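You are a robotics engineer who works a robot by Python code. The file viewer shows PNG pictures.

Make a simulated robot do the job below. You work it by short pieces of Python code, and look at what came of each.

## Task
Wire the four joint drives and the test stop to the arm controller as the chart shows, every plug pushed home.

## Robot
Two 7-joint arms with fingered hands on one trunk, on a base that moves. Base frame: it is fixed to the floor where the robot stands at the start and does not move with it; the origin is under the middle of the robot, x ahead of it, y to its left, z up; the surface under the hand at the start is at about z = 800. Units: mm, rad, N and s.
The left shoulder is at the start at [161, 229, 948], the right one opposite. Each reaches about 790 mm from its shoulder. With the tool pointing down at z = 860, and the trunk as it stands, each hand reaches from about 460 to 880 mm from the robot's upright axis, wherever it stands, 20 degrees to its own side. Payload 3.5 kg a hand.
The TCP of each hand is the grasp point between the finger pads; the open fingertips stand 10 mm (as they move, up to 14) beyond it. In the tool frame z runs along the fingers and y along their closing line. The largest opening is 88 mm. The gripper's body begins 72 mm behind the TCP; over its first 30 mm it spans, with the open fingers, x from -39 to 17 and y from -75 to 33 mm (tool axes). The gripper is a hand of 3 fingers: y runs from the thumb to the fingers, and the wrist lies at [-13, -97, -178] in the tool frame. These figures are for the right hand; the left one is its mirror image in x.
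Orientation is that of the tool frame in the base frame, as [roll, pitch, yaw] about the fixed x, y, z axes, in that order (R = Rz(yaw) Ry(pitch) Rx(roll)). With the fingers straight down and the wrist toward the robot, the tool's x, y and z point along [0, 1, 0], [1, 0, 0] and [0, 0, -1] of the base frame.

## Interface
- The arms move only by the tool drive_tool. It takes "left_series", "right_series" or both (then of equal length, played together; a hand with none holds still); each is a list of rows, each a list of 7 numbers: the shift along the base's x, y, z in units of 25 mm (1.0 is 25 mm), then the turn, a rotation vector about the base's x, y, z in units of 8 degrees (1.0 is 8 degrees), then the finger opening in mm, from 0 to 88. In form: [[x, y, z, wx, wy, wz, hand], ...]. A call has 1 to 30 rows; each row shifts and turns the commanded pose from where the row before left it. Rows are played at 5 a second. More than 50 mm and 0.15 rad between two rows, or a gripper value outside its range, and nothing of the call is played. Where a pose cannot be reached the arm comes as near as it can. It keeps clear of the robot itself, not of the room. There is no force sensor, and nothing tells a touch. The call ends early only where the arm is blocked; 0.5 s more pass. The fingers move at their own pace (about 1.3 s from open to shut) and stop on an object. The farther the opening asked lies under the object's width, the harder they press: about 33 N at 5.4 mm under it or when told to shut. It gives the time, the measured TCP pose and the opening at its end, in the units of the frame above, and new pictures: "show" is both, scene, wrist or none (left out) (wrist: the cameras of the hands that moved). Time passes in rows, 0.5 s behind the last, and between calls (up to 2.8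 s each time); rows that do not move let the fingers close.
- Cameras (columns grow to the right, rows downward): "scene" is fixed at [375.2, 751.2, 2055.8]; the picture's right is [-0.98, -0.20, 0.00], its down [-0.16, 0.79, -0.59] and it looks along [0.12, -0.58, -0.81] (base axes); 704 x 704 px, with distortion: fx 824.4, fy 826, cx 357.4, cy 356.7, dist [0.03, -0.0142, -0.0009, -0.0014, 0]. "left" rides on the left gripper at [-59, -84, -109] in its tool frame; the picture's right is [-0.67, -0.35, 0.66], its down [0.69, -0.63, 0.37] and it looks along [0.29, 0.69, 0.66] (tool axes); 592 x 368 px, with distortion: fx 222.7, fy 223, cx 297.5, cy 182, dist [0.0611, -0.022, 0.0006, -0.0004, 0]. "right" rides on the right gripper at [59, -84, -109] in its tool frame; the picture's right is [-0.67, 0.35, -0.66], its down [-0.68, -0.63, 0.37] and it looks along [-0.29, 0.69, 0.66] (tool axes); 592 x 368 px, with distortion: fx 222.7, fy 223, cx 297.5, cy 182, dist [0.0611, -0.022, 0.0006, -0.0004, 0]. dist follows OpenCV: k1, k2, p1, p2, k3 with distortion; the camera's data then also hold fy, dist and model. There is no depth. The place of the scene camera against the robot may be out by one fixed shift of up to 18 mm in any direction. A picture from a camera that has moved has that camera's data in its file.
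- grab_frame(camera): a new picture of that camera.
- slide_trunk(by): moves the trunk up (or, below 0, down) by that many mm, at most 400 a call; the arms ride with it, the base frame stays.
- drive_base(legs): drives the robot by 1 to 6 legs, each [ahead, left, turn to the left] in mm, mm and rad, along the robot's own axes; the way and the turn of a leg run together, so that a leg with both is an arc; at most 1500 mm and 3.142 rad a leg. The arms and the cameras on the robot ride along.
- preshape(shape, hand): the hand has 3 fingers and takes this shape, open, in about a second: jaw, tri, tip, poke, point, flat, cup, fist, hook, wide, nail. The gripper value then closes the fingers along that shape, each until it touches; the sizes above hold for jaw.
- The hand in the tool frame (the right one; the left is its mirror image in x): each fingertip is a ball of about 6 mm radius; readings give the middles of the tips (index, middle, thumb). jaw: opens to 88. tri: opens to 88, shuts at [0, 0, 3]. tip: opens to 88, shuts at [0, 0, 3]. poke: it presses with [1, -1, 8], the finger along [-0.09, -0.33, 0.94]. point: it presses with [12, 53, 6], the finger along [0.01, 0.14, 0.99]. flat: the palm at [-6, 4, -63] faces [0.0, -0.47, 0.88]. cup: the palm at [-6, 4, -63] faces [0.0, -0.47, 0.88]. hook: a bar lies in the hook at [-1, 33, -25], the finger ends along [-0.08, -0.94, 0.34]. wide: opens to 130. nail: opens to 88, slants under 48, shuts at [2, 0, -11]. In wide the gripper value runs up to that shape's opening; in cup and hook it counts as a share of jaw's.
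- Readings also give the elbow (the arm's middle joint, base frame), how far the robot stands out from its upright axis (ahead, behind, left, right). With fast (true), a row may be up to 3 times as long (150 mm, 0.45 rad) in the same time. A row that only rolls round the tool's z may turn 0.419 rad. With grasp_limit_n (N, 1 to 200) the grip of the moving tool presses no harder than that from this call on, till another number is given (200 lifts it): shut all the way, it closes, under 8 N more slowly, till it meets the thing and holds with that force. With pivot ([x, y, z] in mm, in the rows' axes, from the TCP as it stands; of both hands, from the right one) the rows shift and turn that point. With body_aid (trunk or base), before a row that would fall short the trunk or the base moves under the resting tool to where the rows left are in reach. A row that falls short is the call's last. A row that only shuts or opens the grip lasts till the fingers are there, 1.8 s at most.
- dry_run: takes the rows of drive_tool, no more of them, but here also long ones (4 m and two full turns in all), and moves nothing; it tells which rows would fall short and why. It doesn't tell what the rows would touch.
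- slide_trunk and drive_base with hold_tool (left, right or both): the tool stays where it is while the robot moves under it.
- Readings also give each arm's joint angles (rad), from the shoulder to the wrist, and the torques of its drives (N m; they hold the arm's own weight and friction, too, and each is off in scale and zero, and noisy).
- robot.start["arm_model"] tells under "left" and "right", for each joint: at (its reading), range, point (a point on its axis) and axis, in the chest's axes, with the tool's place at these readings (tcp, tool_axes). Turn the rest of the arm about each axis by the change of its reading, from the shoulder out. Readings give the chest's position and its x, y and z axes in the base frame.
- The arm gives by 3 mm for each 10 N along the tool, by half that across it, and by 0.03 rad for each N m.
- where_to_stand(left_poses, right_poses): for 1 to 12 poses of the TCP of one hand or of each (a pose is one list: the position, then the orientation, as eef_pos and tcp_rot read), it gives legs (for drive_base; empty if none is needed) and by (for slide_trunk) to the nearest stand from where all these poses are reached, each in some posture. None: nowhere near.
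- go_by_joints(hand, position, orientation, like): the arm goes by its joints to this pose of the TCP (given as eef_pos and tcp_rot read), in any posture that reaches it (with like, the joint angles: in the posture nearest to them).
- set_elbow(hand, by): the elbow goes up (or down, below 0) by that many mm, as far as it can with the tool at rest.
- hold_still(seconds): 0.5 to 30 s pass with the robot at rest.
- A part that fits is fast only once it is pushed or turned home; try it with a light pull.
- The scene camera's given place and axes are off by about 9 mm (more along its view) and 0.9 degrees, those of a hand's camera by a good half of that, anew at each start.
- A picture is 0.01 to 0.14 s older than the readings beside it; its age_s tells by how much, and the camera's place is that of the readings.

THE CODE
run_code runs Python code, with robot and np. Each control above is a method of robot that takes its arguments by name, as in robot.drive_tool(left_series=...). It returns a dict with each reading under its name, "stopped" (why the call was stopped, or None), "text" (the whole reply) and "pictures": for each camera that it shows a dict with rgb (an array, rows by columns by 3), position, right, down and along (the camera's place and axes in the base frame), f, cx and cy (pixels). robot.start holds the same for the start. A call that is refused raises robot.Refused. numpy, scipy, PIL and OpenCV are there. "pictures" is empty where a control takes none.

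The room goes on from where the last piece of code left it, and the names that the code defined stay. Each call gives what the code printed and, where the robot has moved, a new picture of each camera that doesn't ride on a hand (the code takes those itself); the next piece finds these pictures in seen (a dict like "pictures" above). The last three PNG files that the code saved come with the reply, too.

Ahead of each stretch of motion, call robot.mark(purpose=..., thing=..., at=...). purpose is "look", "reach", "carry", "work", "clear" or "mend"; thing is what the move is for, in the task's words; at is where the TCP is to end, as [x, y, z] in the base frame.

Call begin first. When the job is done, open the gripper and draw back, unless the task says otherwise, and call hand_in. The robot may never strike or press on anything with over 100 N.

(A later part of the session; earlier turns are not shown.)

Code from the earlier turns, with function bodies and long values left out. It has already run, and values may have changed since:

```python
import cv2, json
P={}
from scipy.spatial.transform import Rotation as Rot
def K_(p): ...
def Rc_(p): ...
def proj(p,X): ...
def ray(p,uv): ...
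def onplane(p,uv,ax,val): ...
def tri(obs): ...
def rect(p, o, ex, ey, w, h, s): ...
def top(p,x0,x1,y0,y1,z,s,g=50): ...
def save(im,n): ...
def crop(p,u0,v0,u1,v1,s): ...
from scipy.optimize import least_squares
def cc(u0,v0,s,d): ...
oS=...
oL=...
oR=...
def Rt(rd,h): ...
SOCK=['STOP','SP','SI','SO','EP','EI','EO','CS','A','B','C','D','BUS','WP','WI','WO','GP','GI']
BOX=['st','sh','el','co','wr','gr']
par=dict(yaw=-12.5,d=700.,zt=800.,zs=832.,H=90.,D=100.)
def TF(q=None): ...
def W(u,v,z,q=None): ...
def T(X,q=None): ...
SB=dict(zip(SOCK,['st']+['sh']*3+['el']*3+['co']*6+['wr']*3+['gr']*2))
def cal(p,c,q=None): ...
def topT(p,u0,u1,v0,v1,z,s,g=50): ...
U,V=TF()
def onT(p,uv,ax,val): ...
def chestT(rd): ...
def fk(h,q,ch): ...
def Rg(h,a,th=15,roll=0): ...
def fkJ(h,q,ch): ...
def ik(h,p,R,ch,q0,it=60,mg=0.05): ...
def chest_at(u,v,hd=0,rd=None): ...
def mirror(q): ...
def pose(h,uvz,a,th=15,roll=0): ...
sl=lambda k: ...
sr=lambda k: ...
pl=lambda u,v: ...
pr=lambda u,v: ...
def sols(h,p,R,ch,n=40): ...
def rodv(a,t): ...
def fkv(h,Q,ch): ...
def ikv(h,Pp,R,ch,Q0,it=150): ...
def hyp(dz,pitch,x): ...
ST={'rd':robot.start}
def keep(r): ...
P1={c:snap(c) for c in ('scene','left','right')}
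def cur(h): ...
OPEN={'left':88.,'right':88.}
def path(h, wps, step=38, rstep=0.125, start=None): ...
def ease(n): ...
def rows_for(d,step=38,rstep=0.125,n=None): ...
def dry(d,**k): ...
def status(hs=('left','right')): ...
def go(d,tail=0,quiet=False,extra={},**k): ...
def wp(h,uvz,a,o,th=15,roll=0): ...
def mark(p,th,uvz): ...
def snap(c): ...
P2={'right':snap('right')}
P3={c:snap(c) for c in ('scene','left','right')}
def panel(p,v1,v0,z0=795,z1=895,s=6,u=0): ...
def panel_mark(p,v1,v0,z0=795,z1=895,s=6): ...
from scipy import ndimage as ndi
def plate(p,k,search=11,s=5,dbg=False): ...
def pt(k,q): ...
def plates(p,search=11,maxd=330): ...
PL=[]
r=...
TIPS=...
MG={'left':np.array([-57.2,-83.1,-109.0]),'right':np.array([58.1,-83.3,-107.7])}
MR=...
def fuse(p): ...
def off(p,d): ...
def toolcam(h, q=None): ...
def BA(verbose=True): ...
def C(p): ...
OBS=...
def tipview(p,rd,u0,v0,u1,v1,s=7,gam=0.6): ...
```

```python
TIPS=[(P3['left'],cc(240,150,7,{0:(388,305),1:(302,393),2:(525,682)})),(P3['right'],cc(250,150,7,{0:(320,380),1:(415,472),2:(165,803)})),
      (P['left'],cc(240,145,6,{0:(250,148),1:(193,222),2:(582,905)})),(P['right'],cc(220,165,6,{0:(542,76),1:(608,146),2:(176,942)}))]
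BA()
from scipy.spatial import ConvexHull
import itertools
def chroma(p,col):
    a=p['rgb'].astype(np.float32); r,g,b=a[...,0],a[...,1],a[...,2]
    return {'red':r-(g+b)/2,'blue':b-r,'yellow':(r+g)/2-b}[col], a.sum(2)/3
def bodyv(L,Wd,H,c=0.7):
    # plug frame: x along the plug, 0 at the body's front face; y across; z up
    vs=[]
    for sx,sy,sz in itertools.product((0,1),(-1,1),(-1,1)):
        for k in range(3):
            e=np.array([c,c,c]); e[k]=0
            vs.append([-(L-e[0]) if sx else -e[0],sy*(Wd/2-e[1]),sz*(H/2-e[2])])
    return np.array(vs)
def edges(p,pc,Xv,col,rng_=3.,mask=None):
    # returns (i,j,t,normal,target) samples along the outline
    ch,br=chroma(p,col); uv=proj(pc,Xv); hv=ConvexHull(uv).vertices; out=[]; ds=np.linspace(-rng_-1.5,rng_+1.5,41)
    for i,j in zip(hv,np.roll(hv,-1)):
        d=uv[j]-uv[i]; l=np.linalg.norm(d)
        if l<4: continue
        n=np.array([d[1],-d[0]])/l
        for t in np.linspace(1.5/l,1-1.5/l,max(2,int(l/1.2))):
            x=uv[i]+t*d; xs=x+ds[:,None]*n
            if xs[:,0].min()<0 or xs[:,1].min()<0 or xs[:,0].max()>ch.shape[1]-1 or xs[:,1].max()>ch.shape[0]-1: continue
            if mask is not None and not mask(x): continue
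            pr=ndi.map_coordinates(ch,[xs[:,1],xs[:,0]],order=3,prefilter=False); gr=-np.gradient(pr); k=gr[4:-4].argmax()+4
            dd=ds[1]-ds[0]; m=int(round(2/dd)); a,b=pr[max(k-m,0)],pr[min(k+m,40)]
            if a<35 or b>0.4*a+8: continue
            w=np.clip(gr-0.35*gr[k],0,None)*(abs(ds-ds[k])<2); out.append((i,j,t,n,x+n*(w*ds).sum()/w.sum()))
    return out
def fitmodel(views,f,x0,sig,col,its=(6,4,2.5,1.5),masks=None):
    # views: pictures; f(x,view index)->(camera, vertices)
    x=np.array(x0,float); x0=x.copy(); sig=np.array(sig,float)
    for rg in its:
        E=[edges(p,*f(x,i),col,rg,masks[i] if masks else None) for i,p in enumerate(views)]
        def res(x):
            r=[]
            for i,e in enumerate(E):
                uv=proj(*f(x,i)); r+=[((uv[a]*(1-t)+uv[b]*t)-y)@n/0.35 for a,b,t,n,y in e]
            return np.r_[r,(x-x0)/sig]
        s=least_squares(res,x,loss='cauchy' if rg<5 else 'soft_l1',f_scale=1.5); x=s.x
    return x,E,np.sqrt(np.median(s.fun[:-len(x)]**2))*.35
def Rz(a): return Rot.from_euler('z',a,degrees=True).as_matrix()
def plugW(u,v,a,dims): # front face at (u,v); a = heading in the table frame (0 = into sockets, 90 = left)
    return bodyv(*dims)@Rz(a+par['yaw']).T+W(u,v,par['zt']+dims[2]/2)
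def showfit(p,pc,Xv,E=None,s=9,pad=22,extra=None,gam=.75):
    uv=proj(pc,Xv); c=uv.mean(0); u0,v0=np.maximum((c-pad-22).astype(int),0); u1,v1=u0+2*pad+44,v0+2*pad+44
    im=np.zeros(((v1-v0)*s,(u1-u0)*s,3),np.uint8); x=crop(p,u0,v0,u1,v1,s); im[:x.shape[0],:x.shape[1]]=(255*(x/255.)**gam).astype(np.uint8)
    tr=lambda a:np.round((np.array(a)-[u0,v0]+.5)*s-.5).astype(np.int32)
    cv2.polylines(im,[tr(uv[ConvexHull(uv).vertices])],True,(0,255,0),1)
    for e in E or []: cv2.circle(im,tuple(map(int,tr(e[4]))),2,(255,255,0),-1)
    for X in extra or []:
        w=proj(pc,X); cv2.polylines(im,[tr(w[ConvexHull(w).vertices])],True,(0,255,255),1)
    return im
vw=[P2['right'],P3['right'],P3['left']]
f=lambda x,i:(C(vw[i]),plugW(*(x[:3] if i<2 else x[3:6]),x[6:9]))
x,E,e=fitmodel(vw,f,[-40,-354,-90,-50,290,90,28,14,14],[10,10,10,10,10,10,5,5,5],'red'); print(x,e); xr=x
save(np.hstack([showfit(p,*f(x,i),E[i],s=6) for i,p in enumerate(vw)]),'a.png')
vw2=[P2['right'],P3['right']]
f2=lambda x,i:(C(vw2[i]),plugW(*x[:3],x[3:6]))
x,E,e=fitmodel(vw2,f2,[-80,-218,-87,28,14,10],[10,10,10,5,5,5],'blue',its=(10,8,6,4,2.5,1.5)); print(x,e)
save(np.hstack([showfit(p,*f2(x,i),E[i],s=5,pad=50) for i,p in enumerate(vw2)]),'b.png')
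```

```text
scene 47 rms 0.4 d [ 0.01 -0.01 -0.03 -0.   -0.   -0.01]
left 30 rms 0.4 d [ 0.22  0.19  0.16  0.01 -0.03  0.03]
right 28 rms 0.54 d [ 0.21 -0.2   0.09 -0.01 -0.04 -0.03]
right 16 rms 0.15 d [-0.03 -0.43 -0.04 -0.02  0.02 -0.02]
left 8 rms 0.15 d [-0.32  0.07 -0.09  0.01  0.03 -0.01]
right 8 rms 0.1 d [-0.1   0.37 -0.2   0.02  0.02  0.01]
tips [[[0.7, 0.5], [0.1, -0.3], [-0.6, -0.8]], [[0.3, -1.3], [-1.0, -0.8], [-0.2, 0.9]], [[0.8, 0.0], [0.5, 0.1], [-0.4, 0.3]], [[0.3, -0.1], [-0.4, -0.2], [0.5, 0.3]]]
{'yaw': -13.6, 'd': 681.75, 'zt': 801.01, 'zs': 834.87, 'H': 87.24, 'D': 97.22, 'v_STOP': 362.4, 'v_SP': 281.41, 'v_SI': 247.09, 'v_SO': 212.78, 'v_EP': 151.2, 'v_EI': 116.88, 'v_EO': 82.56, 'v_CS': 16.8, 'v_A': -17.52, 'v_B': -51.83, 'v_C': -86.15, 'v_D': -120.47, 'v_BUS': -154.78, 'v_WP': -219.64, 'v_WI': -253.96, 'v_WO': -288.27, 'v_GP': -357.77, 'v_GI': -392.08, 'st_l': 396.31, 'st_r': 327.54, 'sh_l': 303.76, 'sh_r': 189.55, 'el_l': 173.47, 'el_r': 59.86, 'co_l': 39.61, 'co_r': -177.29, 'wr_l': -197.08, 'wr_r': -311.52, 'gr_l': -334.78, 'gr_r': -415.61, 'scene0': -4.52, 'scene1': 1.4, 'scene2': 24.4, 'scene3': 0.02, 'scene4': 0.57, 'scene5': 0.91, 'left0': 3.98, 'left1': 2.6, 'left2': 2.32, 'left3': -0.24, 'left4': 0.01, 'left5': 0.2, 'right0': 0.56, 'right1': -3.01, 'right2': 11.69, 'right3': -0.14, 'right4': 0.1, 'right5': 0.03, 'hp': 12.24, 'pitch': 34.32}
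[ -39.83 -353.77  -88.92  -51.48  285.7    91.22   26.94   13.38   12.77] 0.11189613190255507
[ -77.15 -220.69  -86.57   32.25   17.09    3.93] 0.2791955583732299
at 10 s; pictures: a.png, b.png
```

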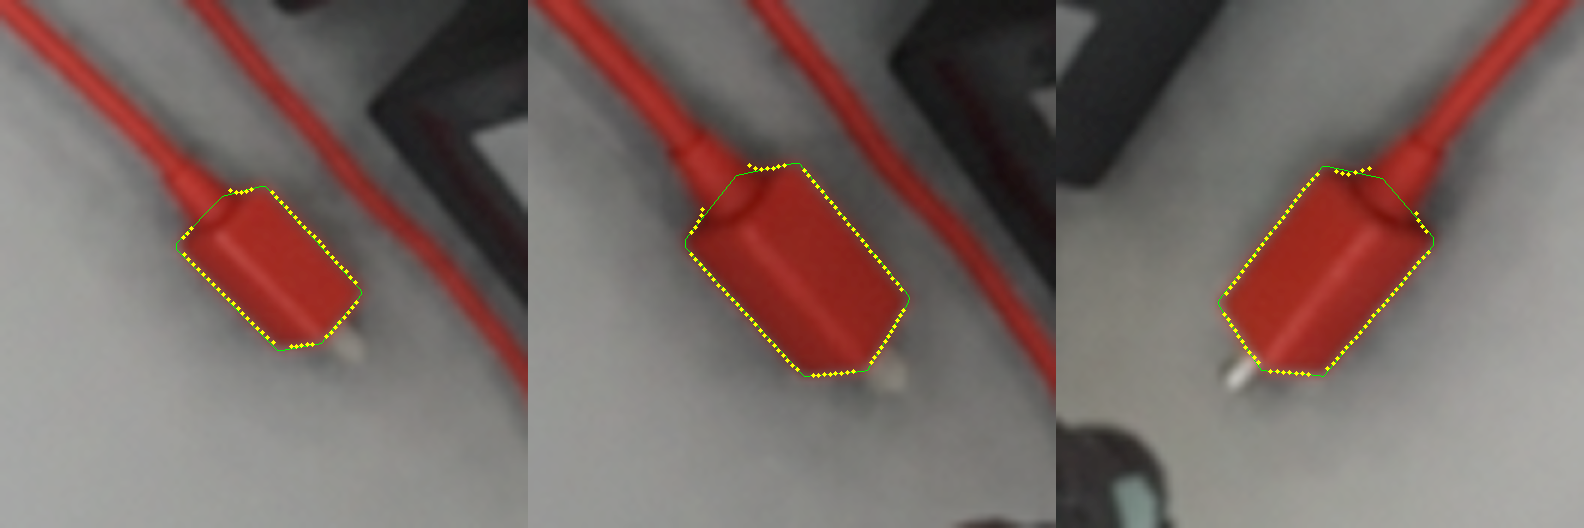

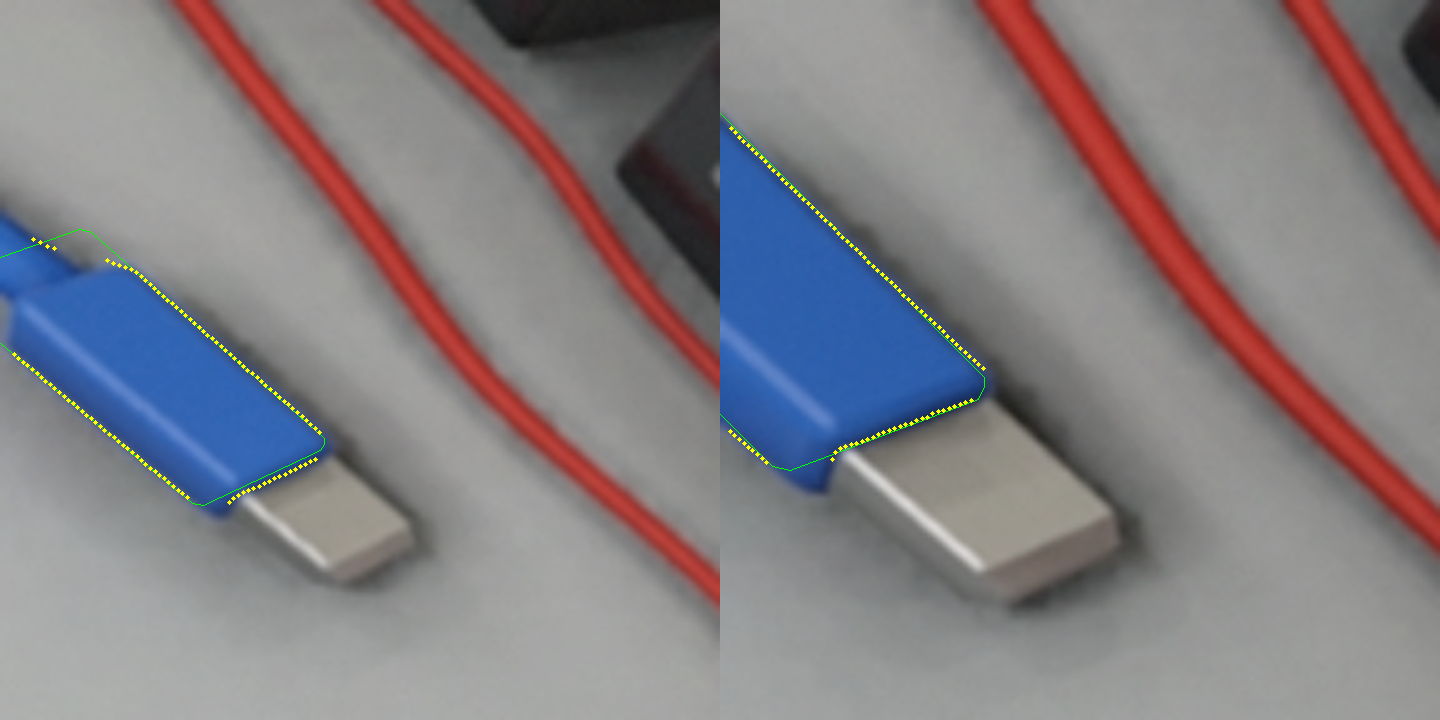

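```python
def toolplane(p,h,x,rd,s=6):
    R,t=Rt(rd,h); im=rect(C(p),t+R@np.array([x,-80,-120]),R[:,1],R[:,2],160,140,s).copy()
    im=(255*(im/255.)**.7).astype(np.uint8); ov=im.copy()
    for y in range(-80,81,10): cv2.line(ov,((y+80)*s,0),((y+80)*s,im.shape[0]),(255,255,0),1); cv2.putText(im,str(y),((y+80)*s+2,12),0,.4,(0,255,0))
    for z in range(-120,21,10): cv2.line(ov,(0,(z+120)*s),(im.shape[1],(z+120)*s),(255,255,0),1); cv2.putText(im,str(z),(2,(z+120)*s-2),0,.4,(0,255,0))
    im=cv2.addWeighted(im,.8,ov,.2,0)
    for tp in rd[h+'_fingertips']: cv2.circle(im,(int((tp[1]+80)*s),int((tp[2]+120)*s)),6*s,(255,0,0),1)
    return im
save(np.hstack([toolplane(P3['scene'],'left',11,ST['rd'],5),toolplane(P3['scene'],'right',6,ST['rd'],5)]),'a.png')
save(np.hstack([crop(P3['scene'],210,380,310,480,8),crop(P3['scene'],360,140,460,240,8)]),'b.png')
```

```text
at 10 s; pictures: a.png, b.png
```

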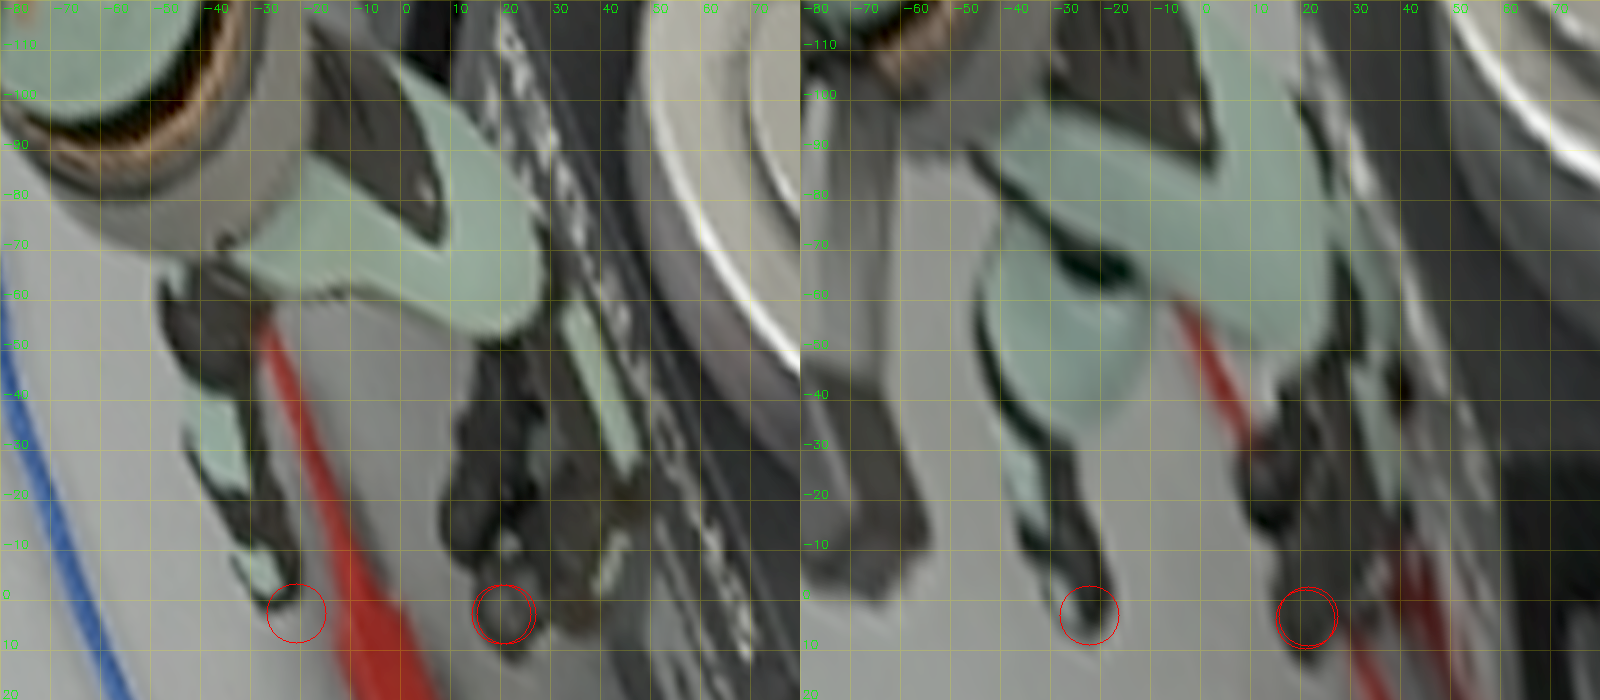

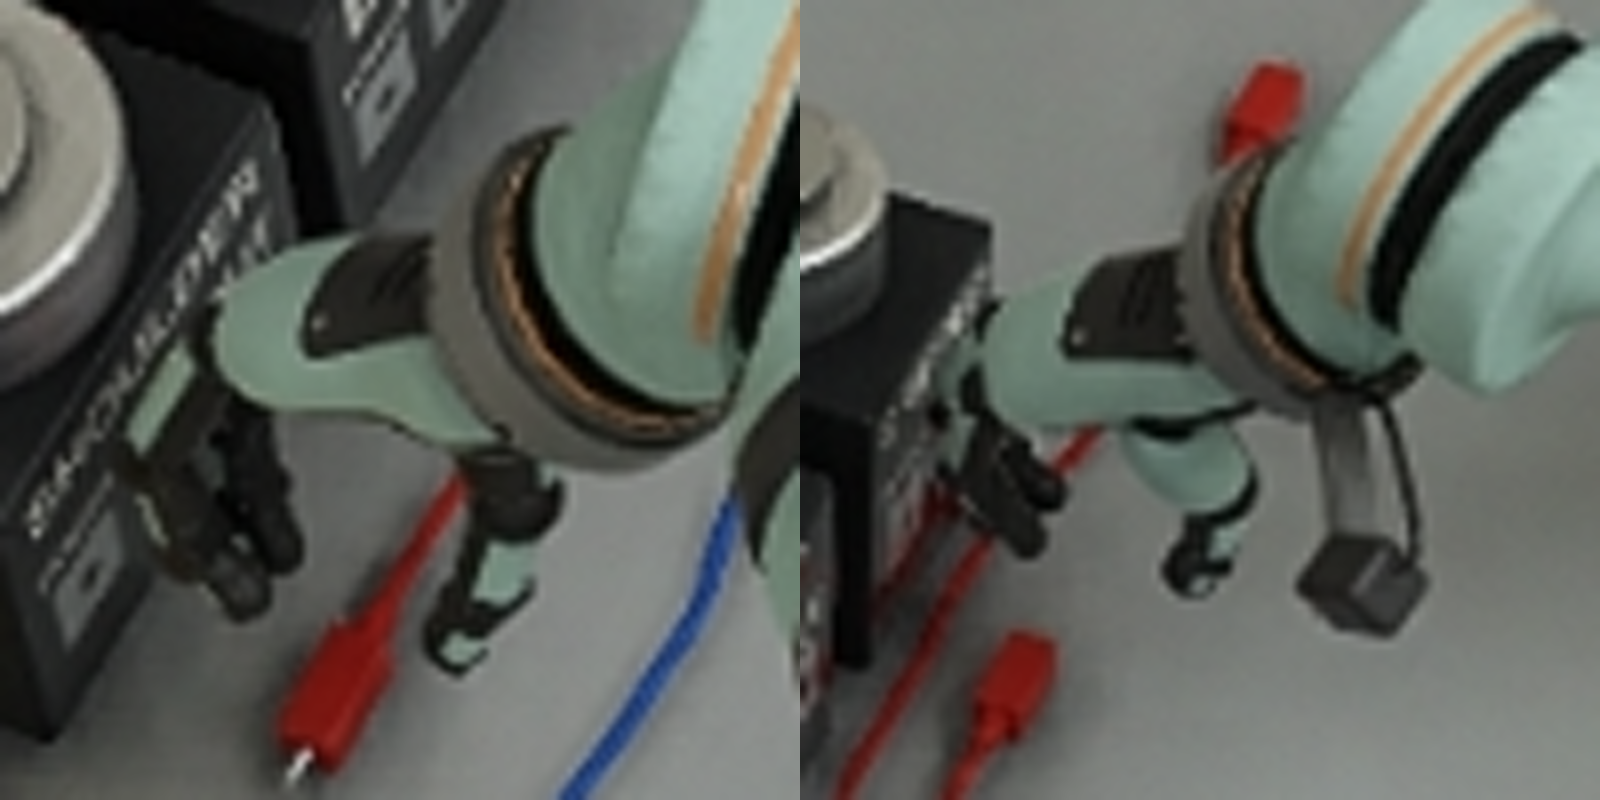

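```python
R,t=Rt(ST['rd'],'left'); pl_=C(P3['left']); ps_=C(P3['scene'])
u0,v0,s=190,110,8
im=crop(P3['left'],u0,v0,330,230,s); im=(255*(im/255.)**.45).astype(np.uint8)
for (n,uv),col in zip(cc(210,380,8,dict(tip=(243,592),DIP=(185,555),PIP=(135,465),MCP=(205,325))).items(),[(255,0,0),(0,255,0),(0,128,255),(255,255,0)]):
    d=ray(ps_,uv); o=(ps_['position']-t)@R; dd=d@R
    for x in (0,5,10,15,20,25):
        X=o+dd*(x-o[0])/dd[0]; w=proj(pl_,t+R@X); w=((w-[u0,v0]+.5)*s).astype(int)
        cv2.circle(im,tuple(map(int,w)),3,col,-1); cv2.putText(im,'%d,%d,%d'%tuple(X),tuple(map(int,w+[4,0])),0,.4,col)
save(im,'a.png')
im=crop(P3['scene'],215,405,265,465,18); save((255*(im/255.)**.5).astype(np.uint8),'b.png')
```

```text
at 10 s; pictures: a.png, b.png
```

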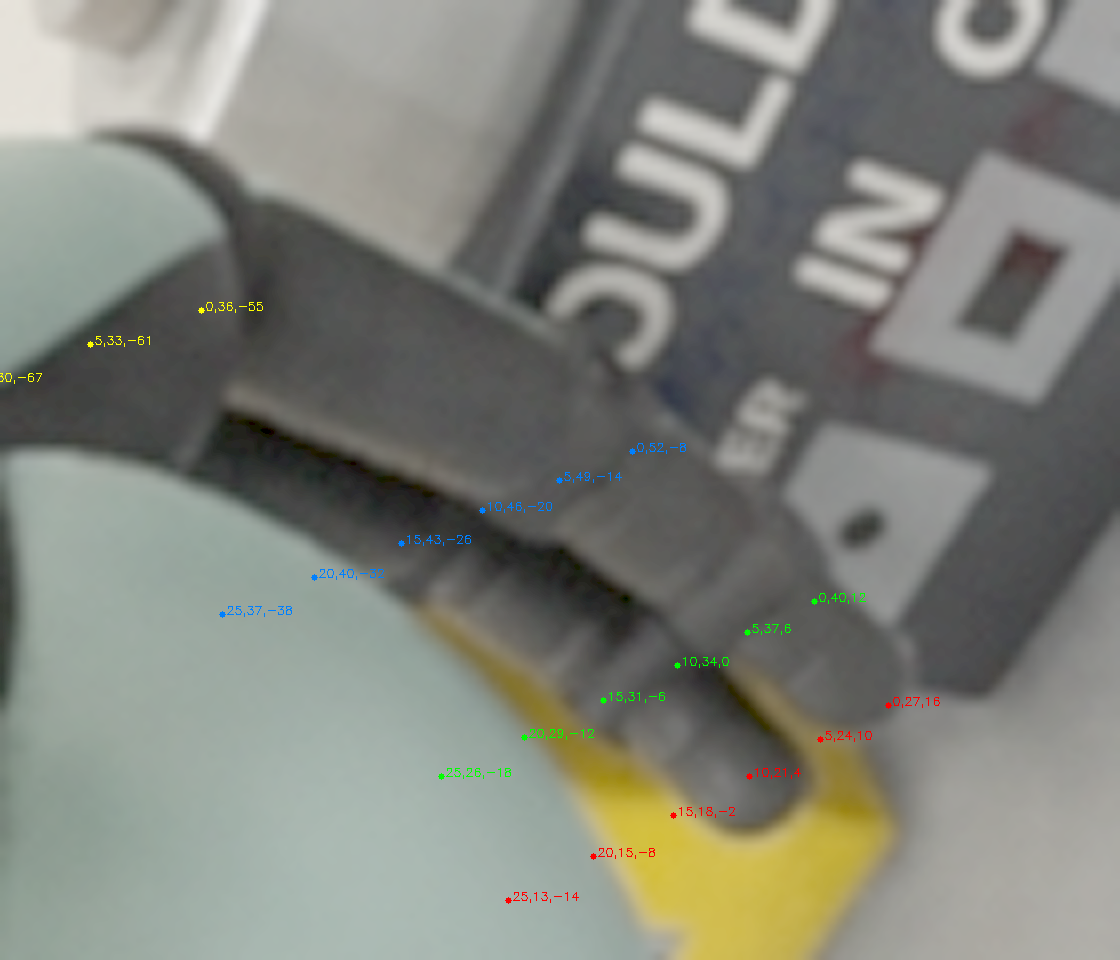

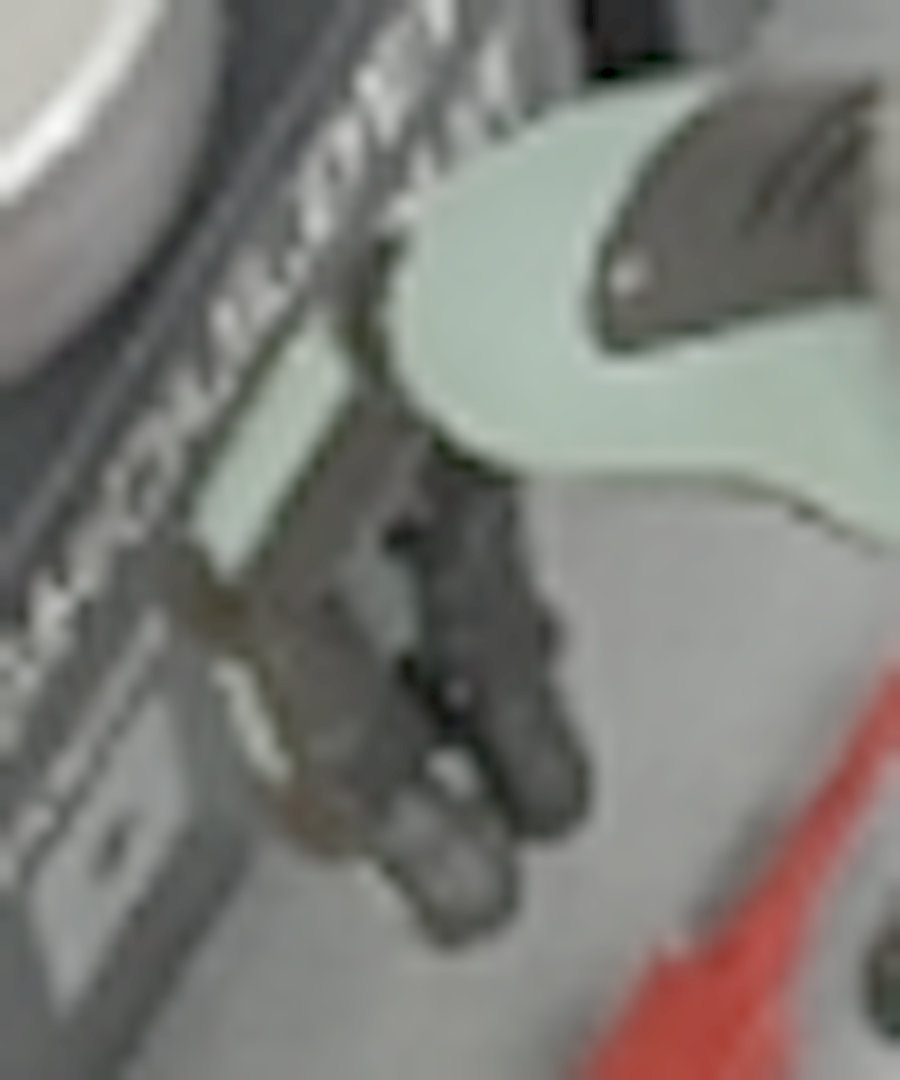

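```python
DIM={'red':(27.0,13.3,12.9)}
def hd(a): U,V=TF(); return U*np.cos(np.radians(a))+V*np.sin(np.radians(a))
def gpose(h,u,v,a,o,back=20,dz=0,th=15,side=0,zt=None):
    a_=np.radians(a); return wp(h,(u-back*np.cos(a_)+side,v-back*np.sin(a_),(zt or par['zt'])+10.8+dz),hd(a),o,th)
mark('reach','red cable',(-52,266,812))
r=go({'left':[gpose('left',-51.5,285.7,91.2,24,dz=22,side=-3),gpose('left',-51.5,285.7,91.2,24,side=-1)],'right':[wp('right',(-75,-340,865),-V,30)]},step=14)
r=keep(robot.preshape(shape='tip',hand='right')); OPEN['right']=88.; print(r['right_fingertips'])
P4={c:snap(c) for c in ('left','right')}
for c in ('left','right'): fuse(P4[c]); save(crop(P4[c],150,80,450,360,4),c+'.png')
```

```text
left T [-51.7 266.2 812.9] open 25.2 elbow [-347.  415. 1092.] q [ 1.61  1.18 -1.57  1.71  1.22 -1.26  1.48]
right T [ -75.3 -338.2  864.4] open 29.6 elbow [-394. -494. 1041.] q [ 1.21  1.26 -0.91  1.83  1.31 -1.57  1.28]
  err left [0.4 0.5 1.1] [0.  0.  0.2]
  err right [-0.3  1.8 -0.6] [-0.   0.   0.1]
[[-0.1, 48.8, 1.8], [-8.0, -3.9, -35.0], [-0.2, -49.6, 1.1]]
at 13 s; pictures: scene, left.png, right.png
```

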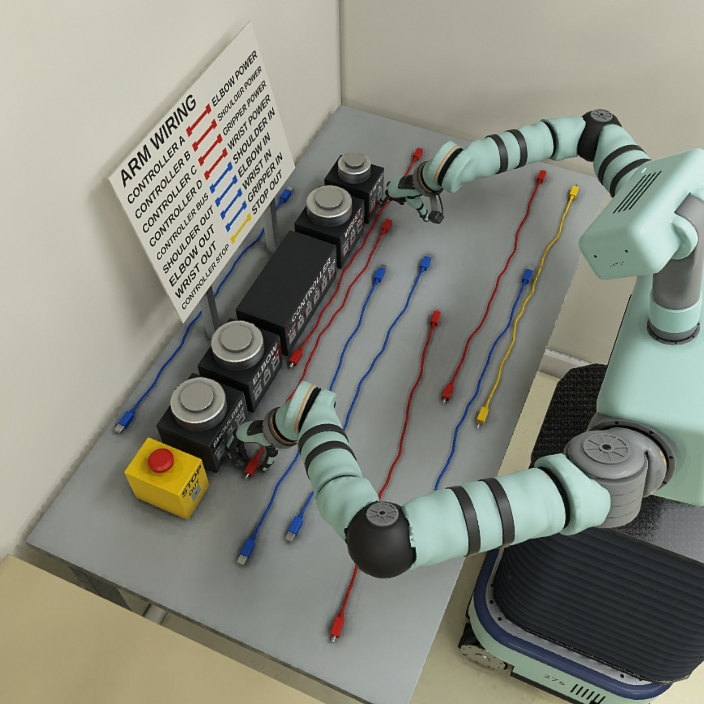

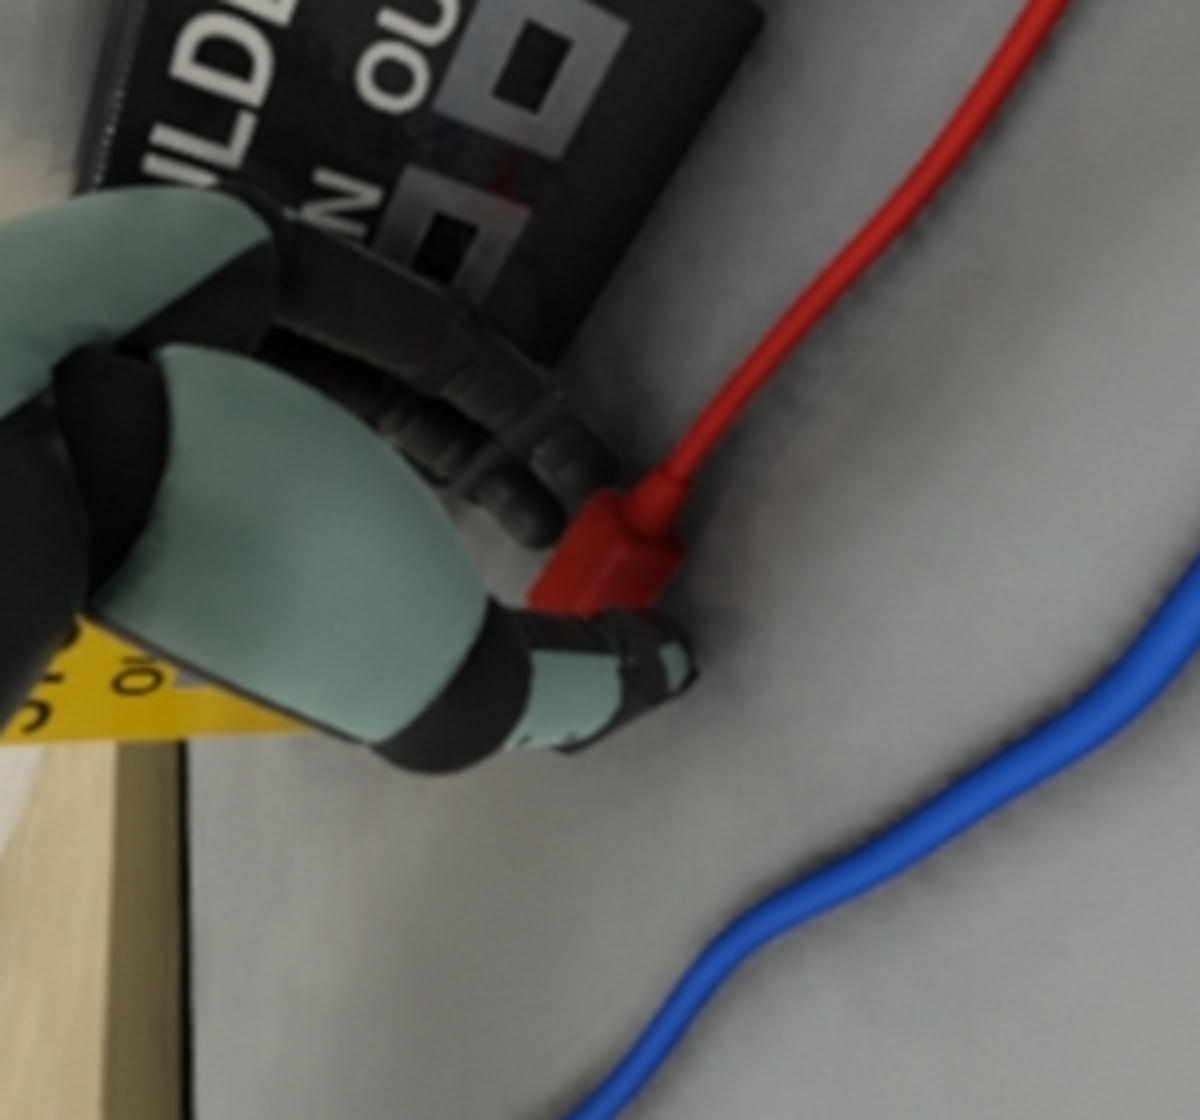

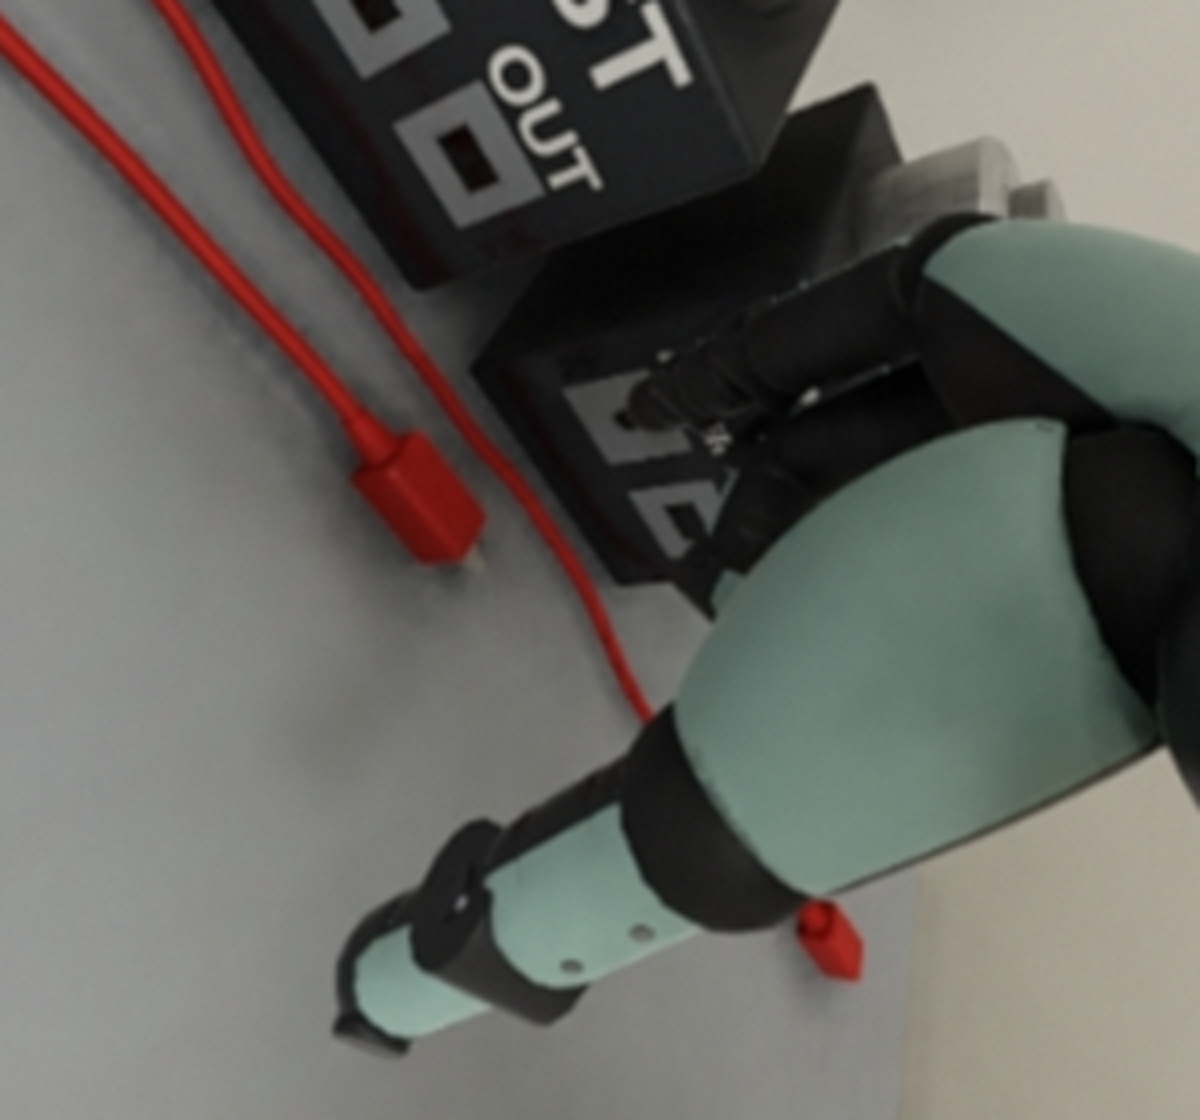

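```python
mark('reach','red cable',(-41,-336,810.5))
OPEN['right']=21.
r=go({'right':[wp('right',(-60,-337,843),-V,21),gpose('right',-39.8,-353.8,-88.9,21,back=18,dz=17,side=-3),gpose('right',-39.8,-353.8,-88.9,21,back=18,dz=-1.2,side=-1)]},step=6)
print(r['right_fingertips'])
P5={'right':fuse(snap('right'))}
save(crop(P5['right'],150,80,450,360,4),'right.png')
for p in (P4['left'],P4['right'],P5['right']):
    ob=plates(p,4); print(p['cam'],sorted({k.split('#')[0] for k in ob}))
    if ob: OBS.append((p,p['cam'],ob,0.25))
BA()
```

```text
right T [ -40.4 -335.8  810.2] open 20.2 elbow [-378. -474. 1008.] q [ 1.17  1.13 -0.94  1.64  1.16 -1.43  1.17]
  err right [ 0.7  0.  -0.4] [ 0.1 -0.1 -0.2]
[[-0.6, 15.6, 2.6], [-8.4, -2.9, -39.1], [0.3, -16.8, 2.1]]
left ['SO']
right ['WI', 'WO']
right ['WI', 'WO']
scene 47 rms 0.4 d [ 0.01 -0.01 -0.03 -0.   -0.   -0.01]
left 30 rms 0.39 d [ 0.23  0.2   0.16  0.01 -0.04  0.03]
right 28 rms 0.54 d [ 0.28 -0.24  0.14 -0.01 -0.05 -0.04]
right 16 rms 0.15 d [ 0.07 -0.55 -0.04 -0.02  0.01 -0.02]
left 8 rms 0.15 d [-0.29 -0.07 -0.07  0.01  0.02 -0.02]
right 8 rms 0.1 d [-0.02  0.24 -0.14  0.02  0.01  0.01]
left 4 rms 0.16 d [-0.06  0.13 -0.03 -0.    0.01  0.  ]
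right 8 rms 0.1 d [ 0.17 -0.03  0.19  0.   -0.01  0.  ]
right 8 rms 0.2 d [-0.44  0.28 -0.33  0.02  0.04  0.01]
tips [[[0.7, 0.5], [0.1, -0.3], [-0.6, -0.8]], [[0.3, -1.3], [-1.0, -0.8], [-0.2, 0.9]], [[0.8, 0.0], [0.4, 0.1], [-0.3, 0.2]], [[0.3, -0.1], [-0.3, -0.2], [0.5, 0.3]]]
{'yaw': -13.59, 'd': 681.55, 'zt': 801.26, 'zs': 835.13, 'H': 87.19, 'D': 97.15, 'v_STOP': 361.88, 'v_SP': 280.95, 'v_SI': 246.68, 'v_SO': 212.42, 'v_EP': 150.79, 'v_EI': 116.53, 'v_EO': 82.26, 'v_CS': 16.42, 'v_A': -17.85, 'v_B': -52.12, 'v_C': -86.38, 'v_D': -120.65, 'v_BUS': -154.92, 'v_WP': -219.89, 'v_WI': -254.16, 'v_WO': -288.42, 'v_GP': -357.83, 'v_GI': -392.09, 'st_l': 395.76, 'st_r': 327.04, 'sh_l': 303.28, 'sh_r': 189.17, 'el_l': 173.1, 'el_r': 59.53, 'co_l': 39.3, 'co_r': -177.47, 'wr_l': -197.25, 'wr_r': -311.62, 'gr_l': -334.89, 'gr_r': -415.68, 'scene0': -4.36, 'scene1': 1.31, 'scene2': 25.3, 'scene3': 0.02, 'scene4': 0.57, 'scene5': 0.9, 'left0': 3.85, 'left1': 2.63, 'left2': 2.29, 'left3': -0.22, 'left4': 0.06, 'left5': 0.19, 'right0': 0.63, 'right1': -3.09, 'right2': 11.68, 'right3': -0.16, 'right4': 0.07, 'right5': 0.01, 'hp': 12.21, 'pitch': 34.27}
at 16 s; pictures: scene, right.png
```

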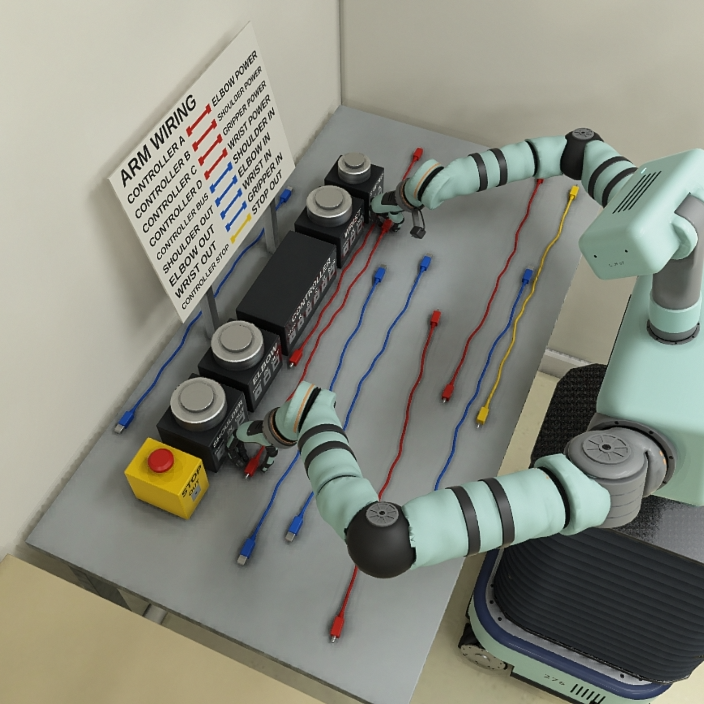

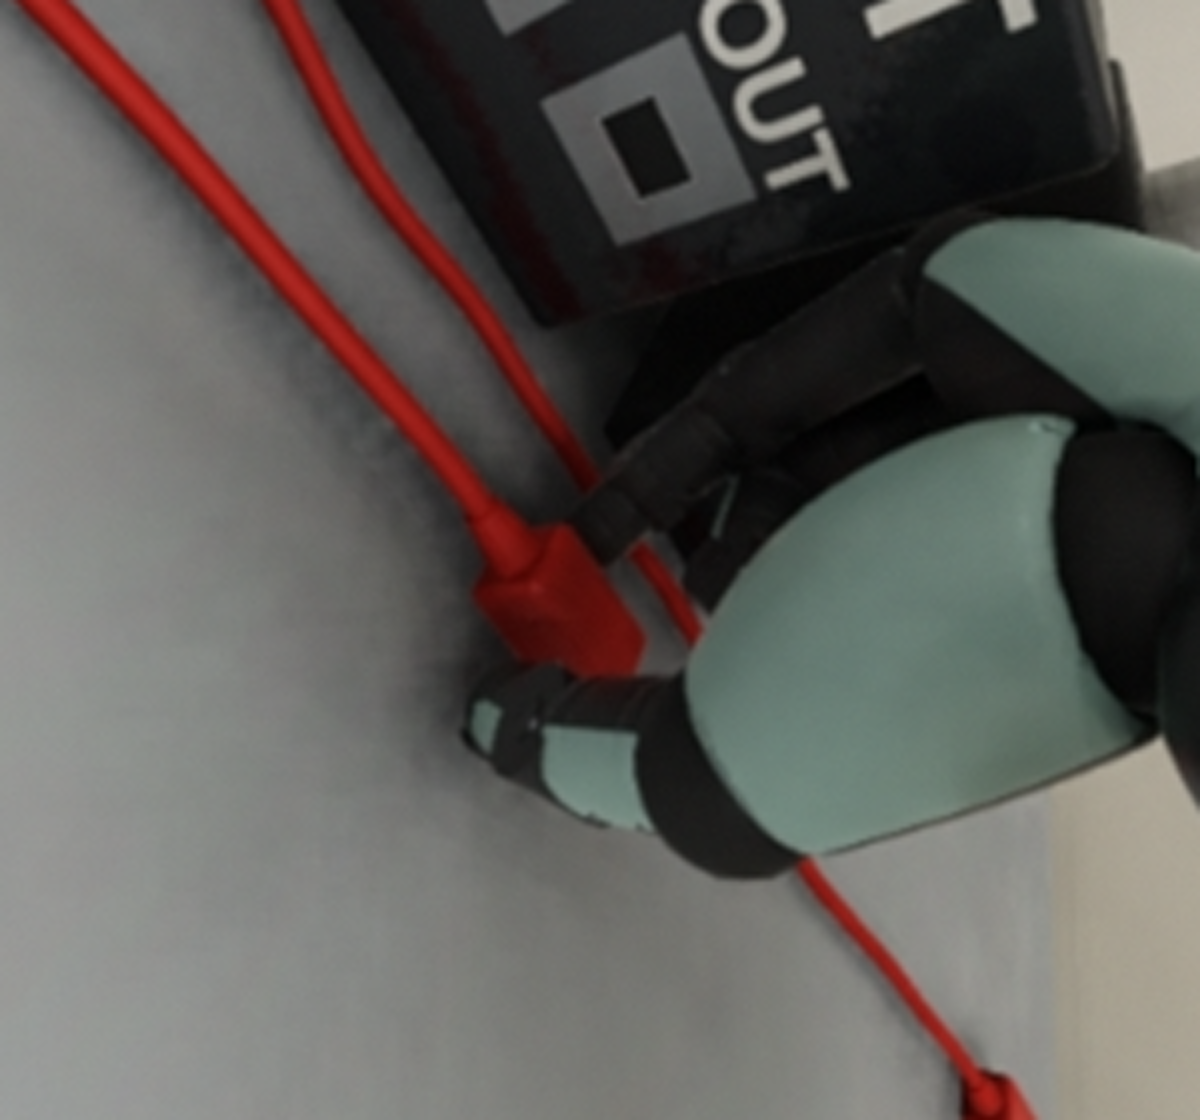

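```python
def grip(d,n=1,**k):
    r=keep(robot.drive_tool(**{h+'_series':[[0,0,0,0,0,0,float(o)]]*n for h,o in d.items()},**k))
    for h,o in d.items(): OPEN[h]=float(o); print(h,r[h+'_gripper_width'],r[h+'_fingertips'],T(r[h+'_eef_pos']).round(1))
    return r
def nomin(h,back=20,th=15,hgt=10.8,H=12.9):
    # nominal plug pose in the tool frame
    R=Rg(h,[1,0,0],th); return R.T, R.T@np.array([back,0,H/2-hgt])
def handpose(h,x,th=15):
    # x: front-face centre in the untilted hand frame (along, left, up) and turn (roll, pitch, yaw; degrees)
    R=Rg(h,[1,0,0],th); return R.T@Rot.from_euler('xyz',x[3:6],degrees=True).as_matrix(), R.T@np.array(x[:3])
def thumbmask(p):
    h=p['cam']; tc=toolcam(h); t=np.array(p['rd'][h+'_fingertips'][2]); uv=proj(tc,t); top=uv[1]-222.7*6.4/np.linalg.norm(t-tc['position'])
    return lambda x: x[1]<top-2.0
def ytips(rd,h):
    t=np.array(rd[h+'_fingertips']); yf=t[0,1] if rd[h+'_shape']=='tip' else t[0,1]*.65+t[1,1]*.35
    return (yf+t[2,1])/2*(1 if h=='right' else -1)
def pinv(r=2.6,l=10.5): 
    a=np.linspace(0,2*np.pi,16,endpoint=False); return np.array([[x,r*np.cos(t),r*np.sin(t)] for x in (0,l) for t in a])
def inhand(p,col,x0,sig=(4,.3,2,3,6,1),th=15,show=True):
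    h=p['cam']; tc=toolcam(h); B=bodyv(*DIM[col])
    def f(x,i): R,t=handpose(h,x,th); return tc,B@R.T+t
    x,E,e=fitmodel([p],f,x0,sig,col,masks=[thumbmask(p)])
    R,t=handpose(h,x,th); im=showfit(p,*f(x,0),E[0],extra=[TIPM[col]@R.T+t],gam=.6)
    print(h,'in hand',x.round(2),'res',round(e,2),len(E[0])); return x,im
TIPM={'red':pinv()}
ims=[]
for p,x0 in ((P4['left'],[19.5,0,-5,0,0,0]),(P5['right'],[18,0,-2.8,0,0,0])):
    x,im=inhand(p,'red',x0,sig=(4,4,.3,.1,.1,3)); ims.append(im)
mark('reach','red cable',(-41,-336,810.5))
r=grip({'left':5,'right':5})
P6={c:fuse(snap(c)) for c in ('left','right')}
IH={}
for h,x0 in (('left',[19.5,ytips(r,'left'),-5,0,0,0]),('right',[18,ytips(r,'right'),-2.8,0,0,0])):
    IH[h],im=inhand(P6[h],'red',x0); ims.append(im)
save(np.vstack([np.hstack(ims[:2]),np.hstack(ims[2:])]),'a.png')
```

```text
left in hand [17.75  0.39 -3.87 -0.    0.01  0.37] res 0.07 49
right in hand [16.2   0.25 -2.71 -0.    0.01  0.15] res 0.09 62
left 8.6 [[-4.8, 10.5, 3.1], [6.4, 11.1, 3.3], [-0.4, -9.6, 2.2]] [-51.4 266.2 812.9]
right 8.7 [[0.9, 9.9, 2.2], [-8.1, -1.9, -46.6], [-0.1, -9.6, 1.9]] [ -40.2 -335.9  810.3]
left in hand [16.21 -0.63 -4.08  3.07  3.83 -7.63] res 0.08 34
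right in hand [14.04  0.21 -2.27 -5.12  6.1   7.78] res 0.07 43
at 17 s; pictures: scene, a.png
```

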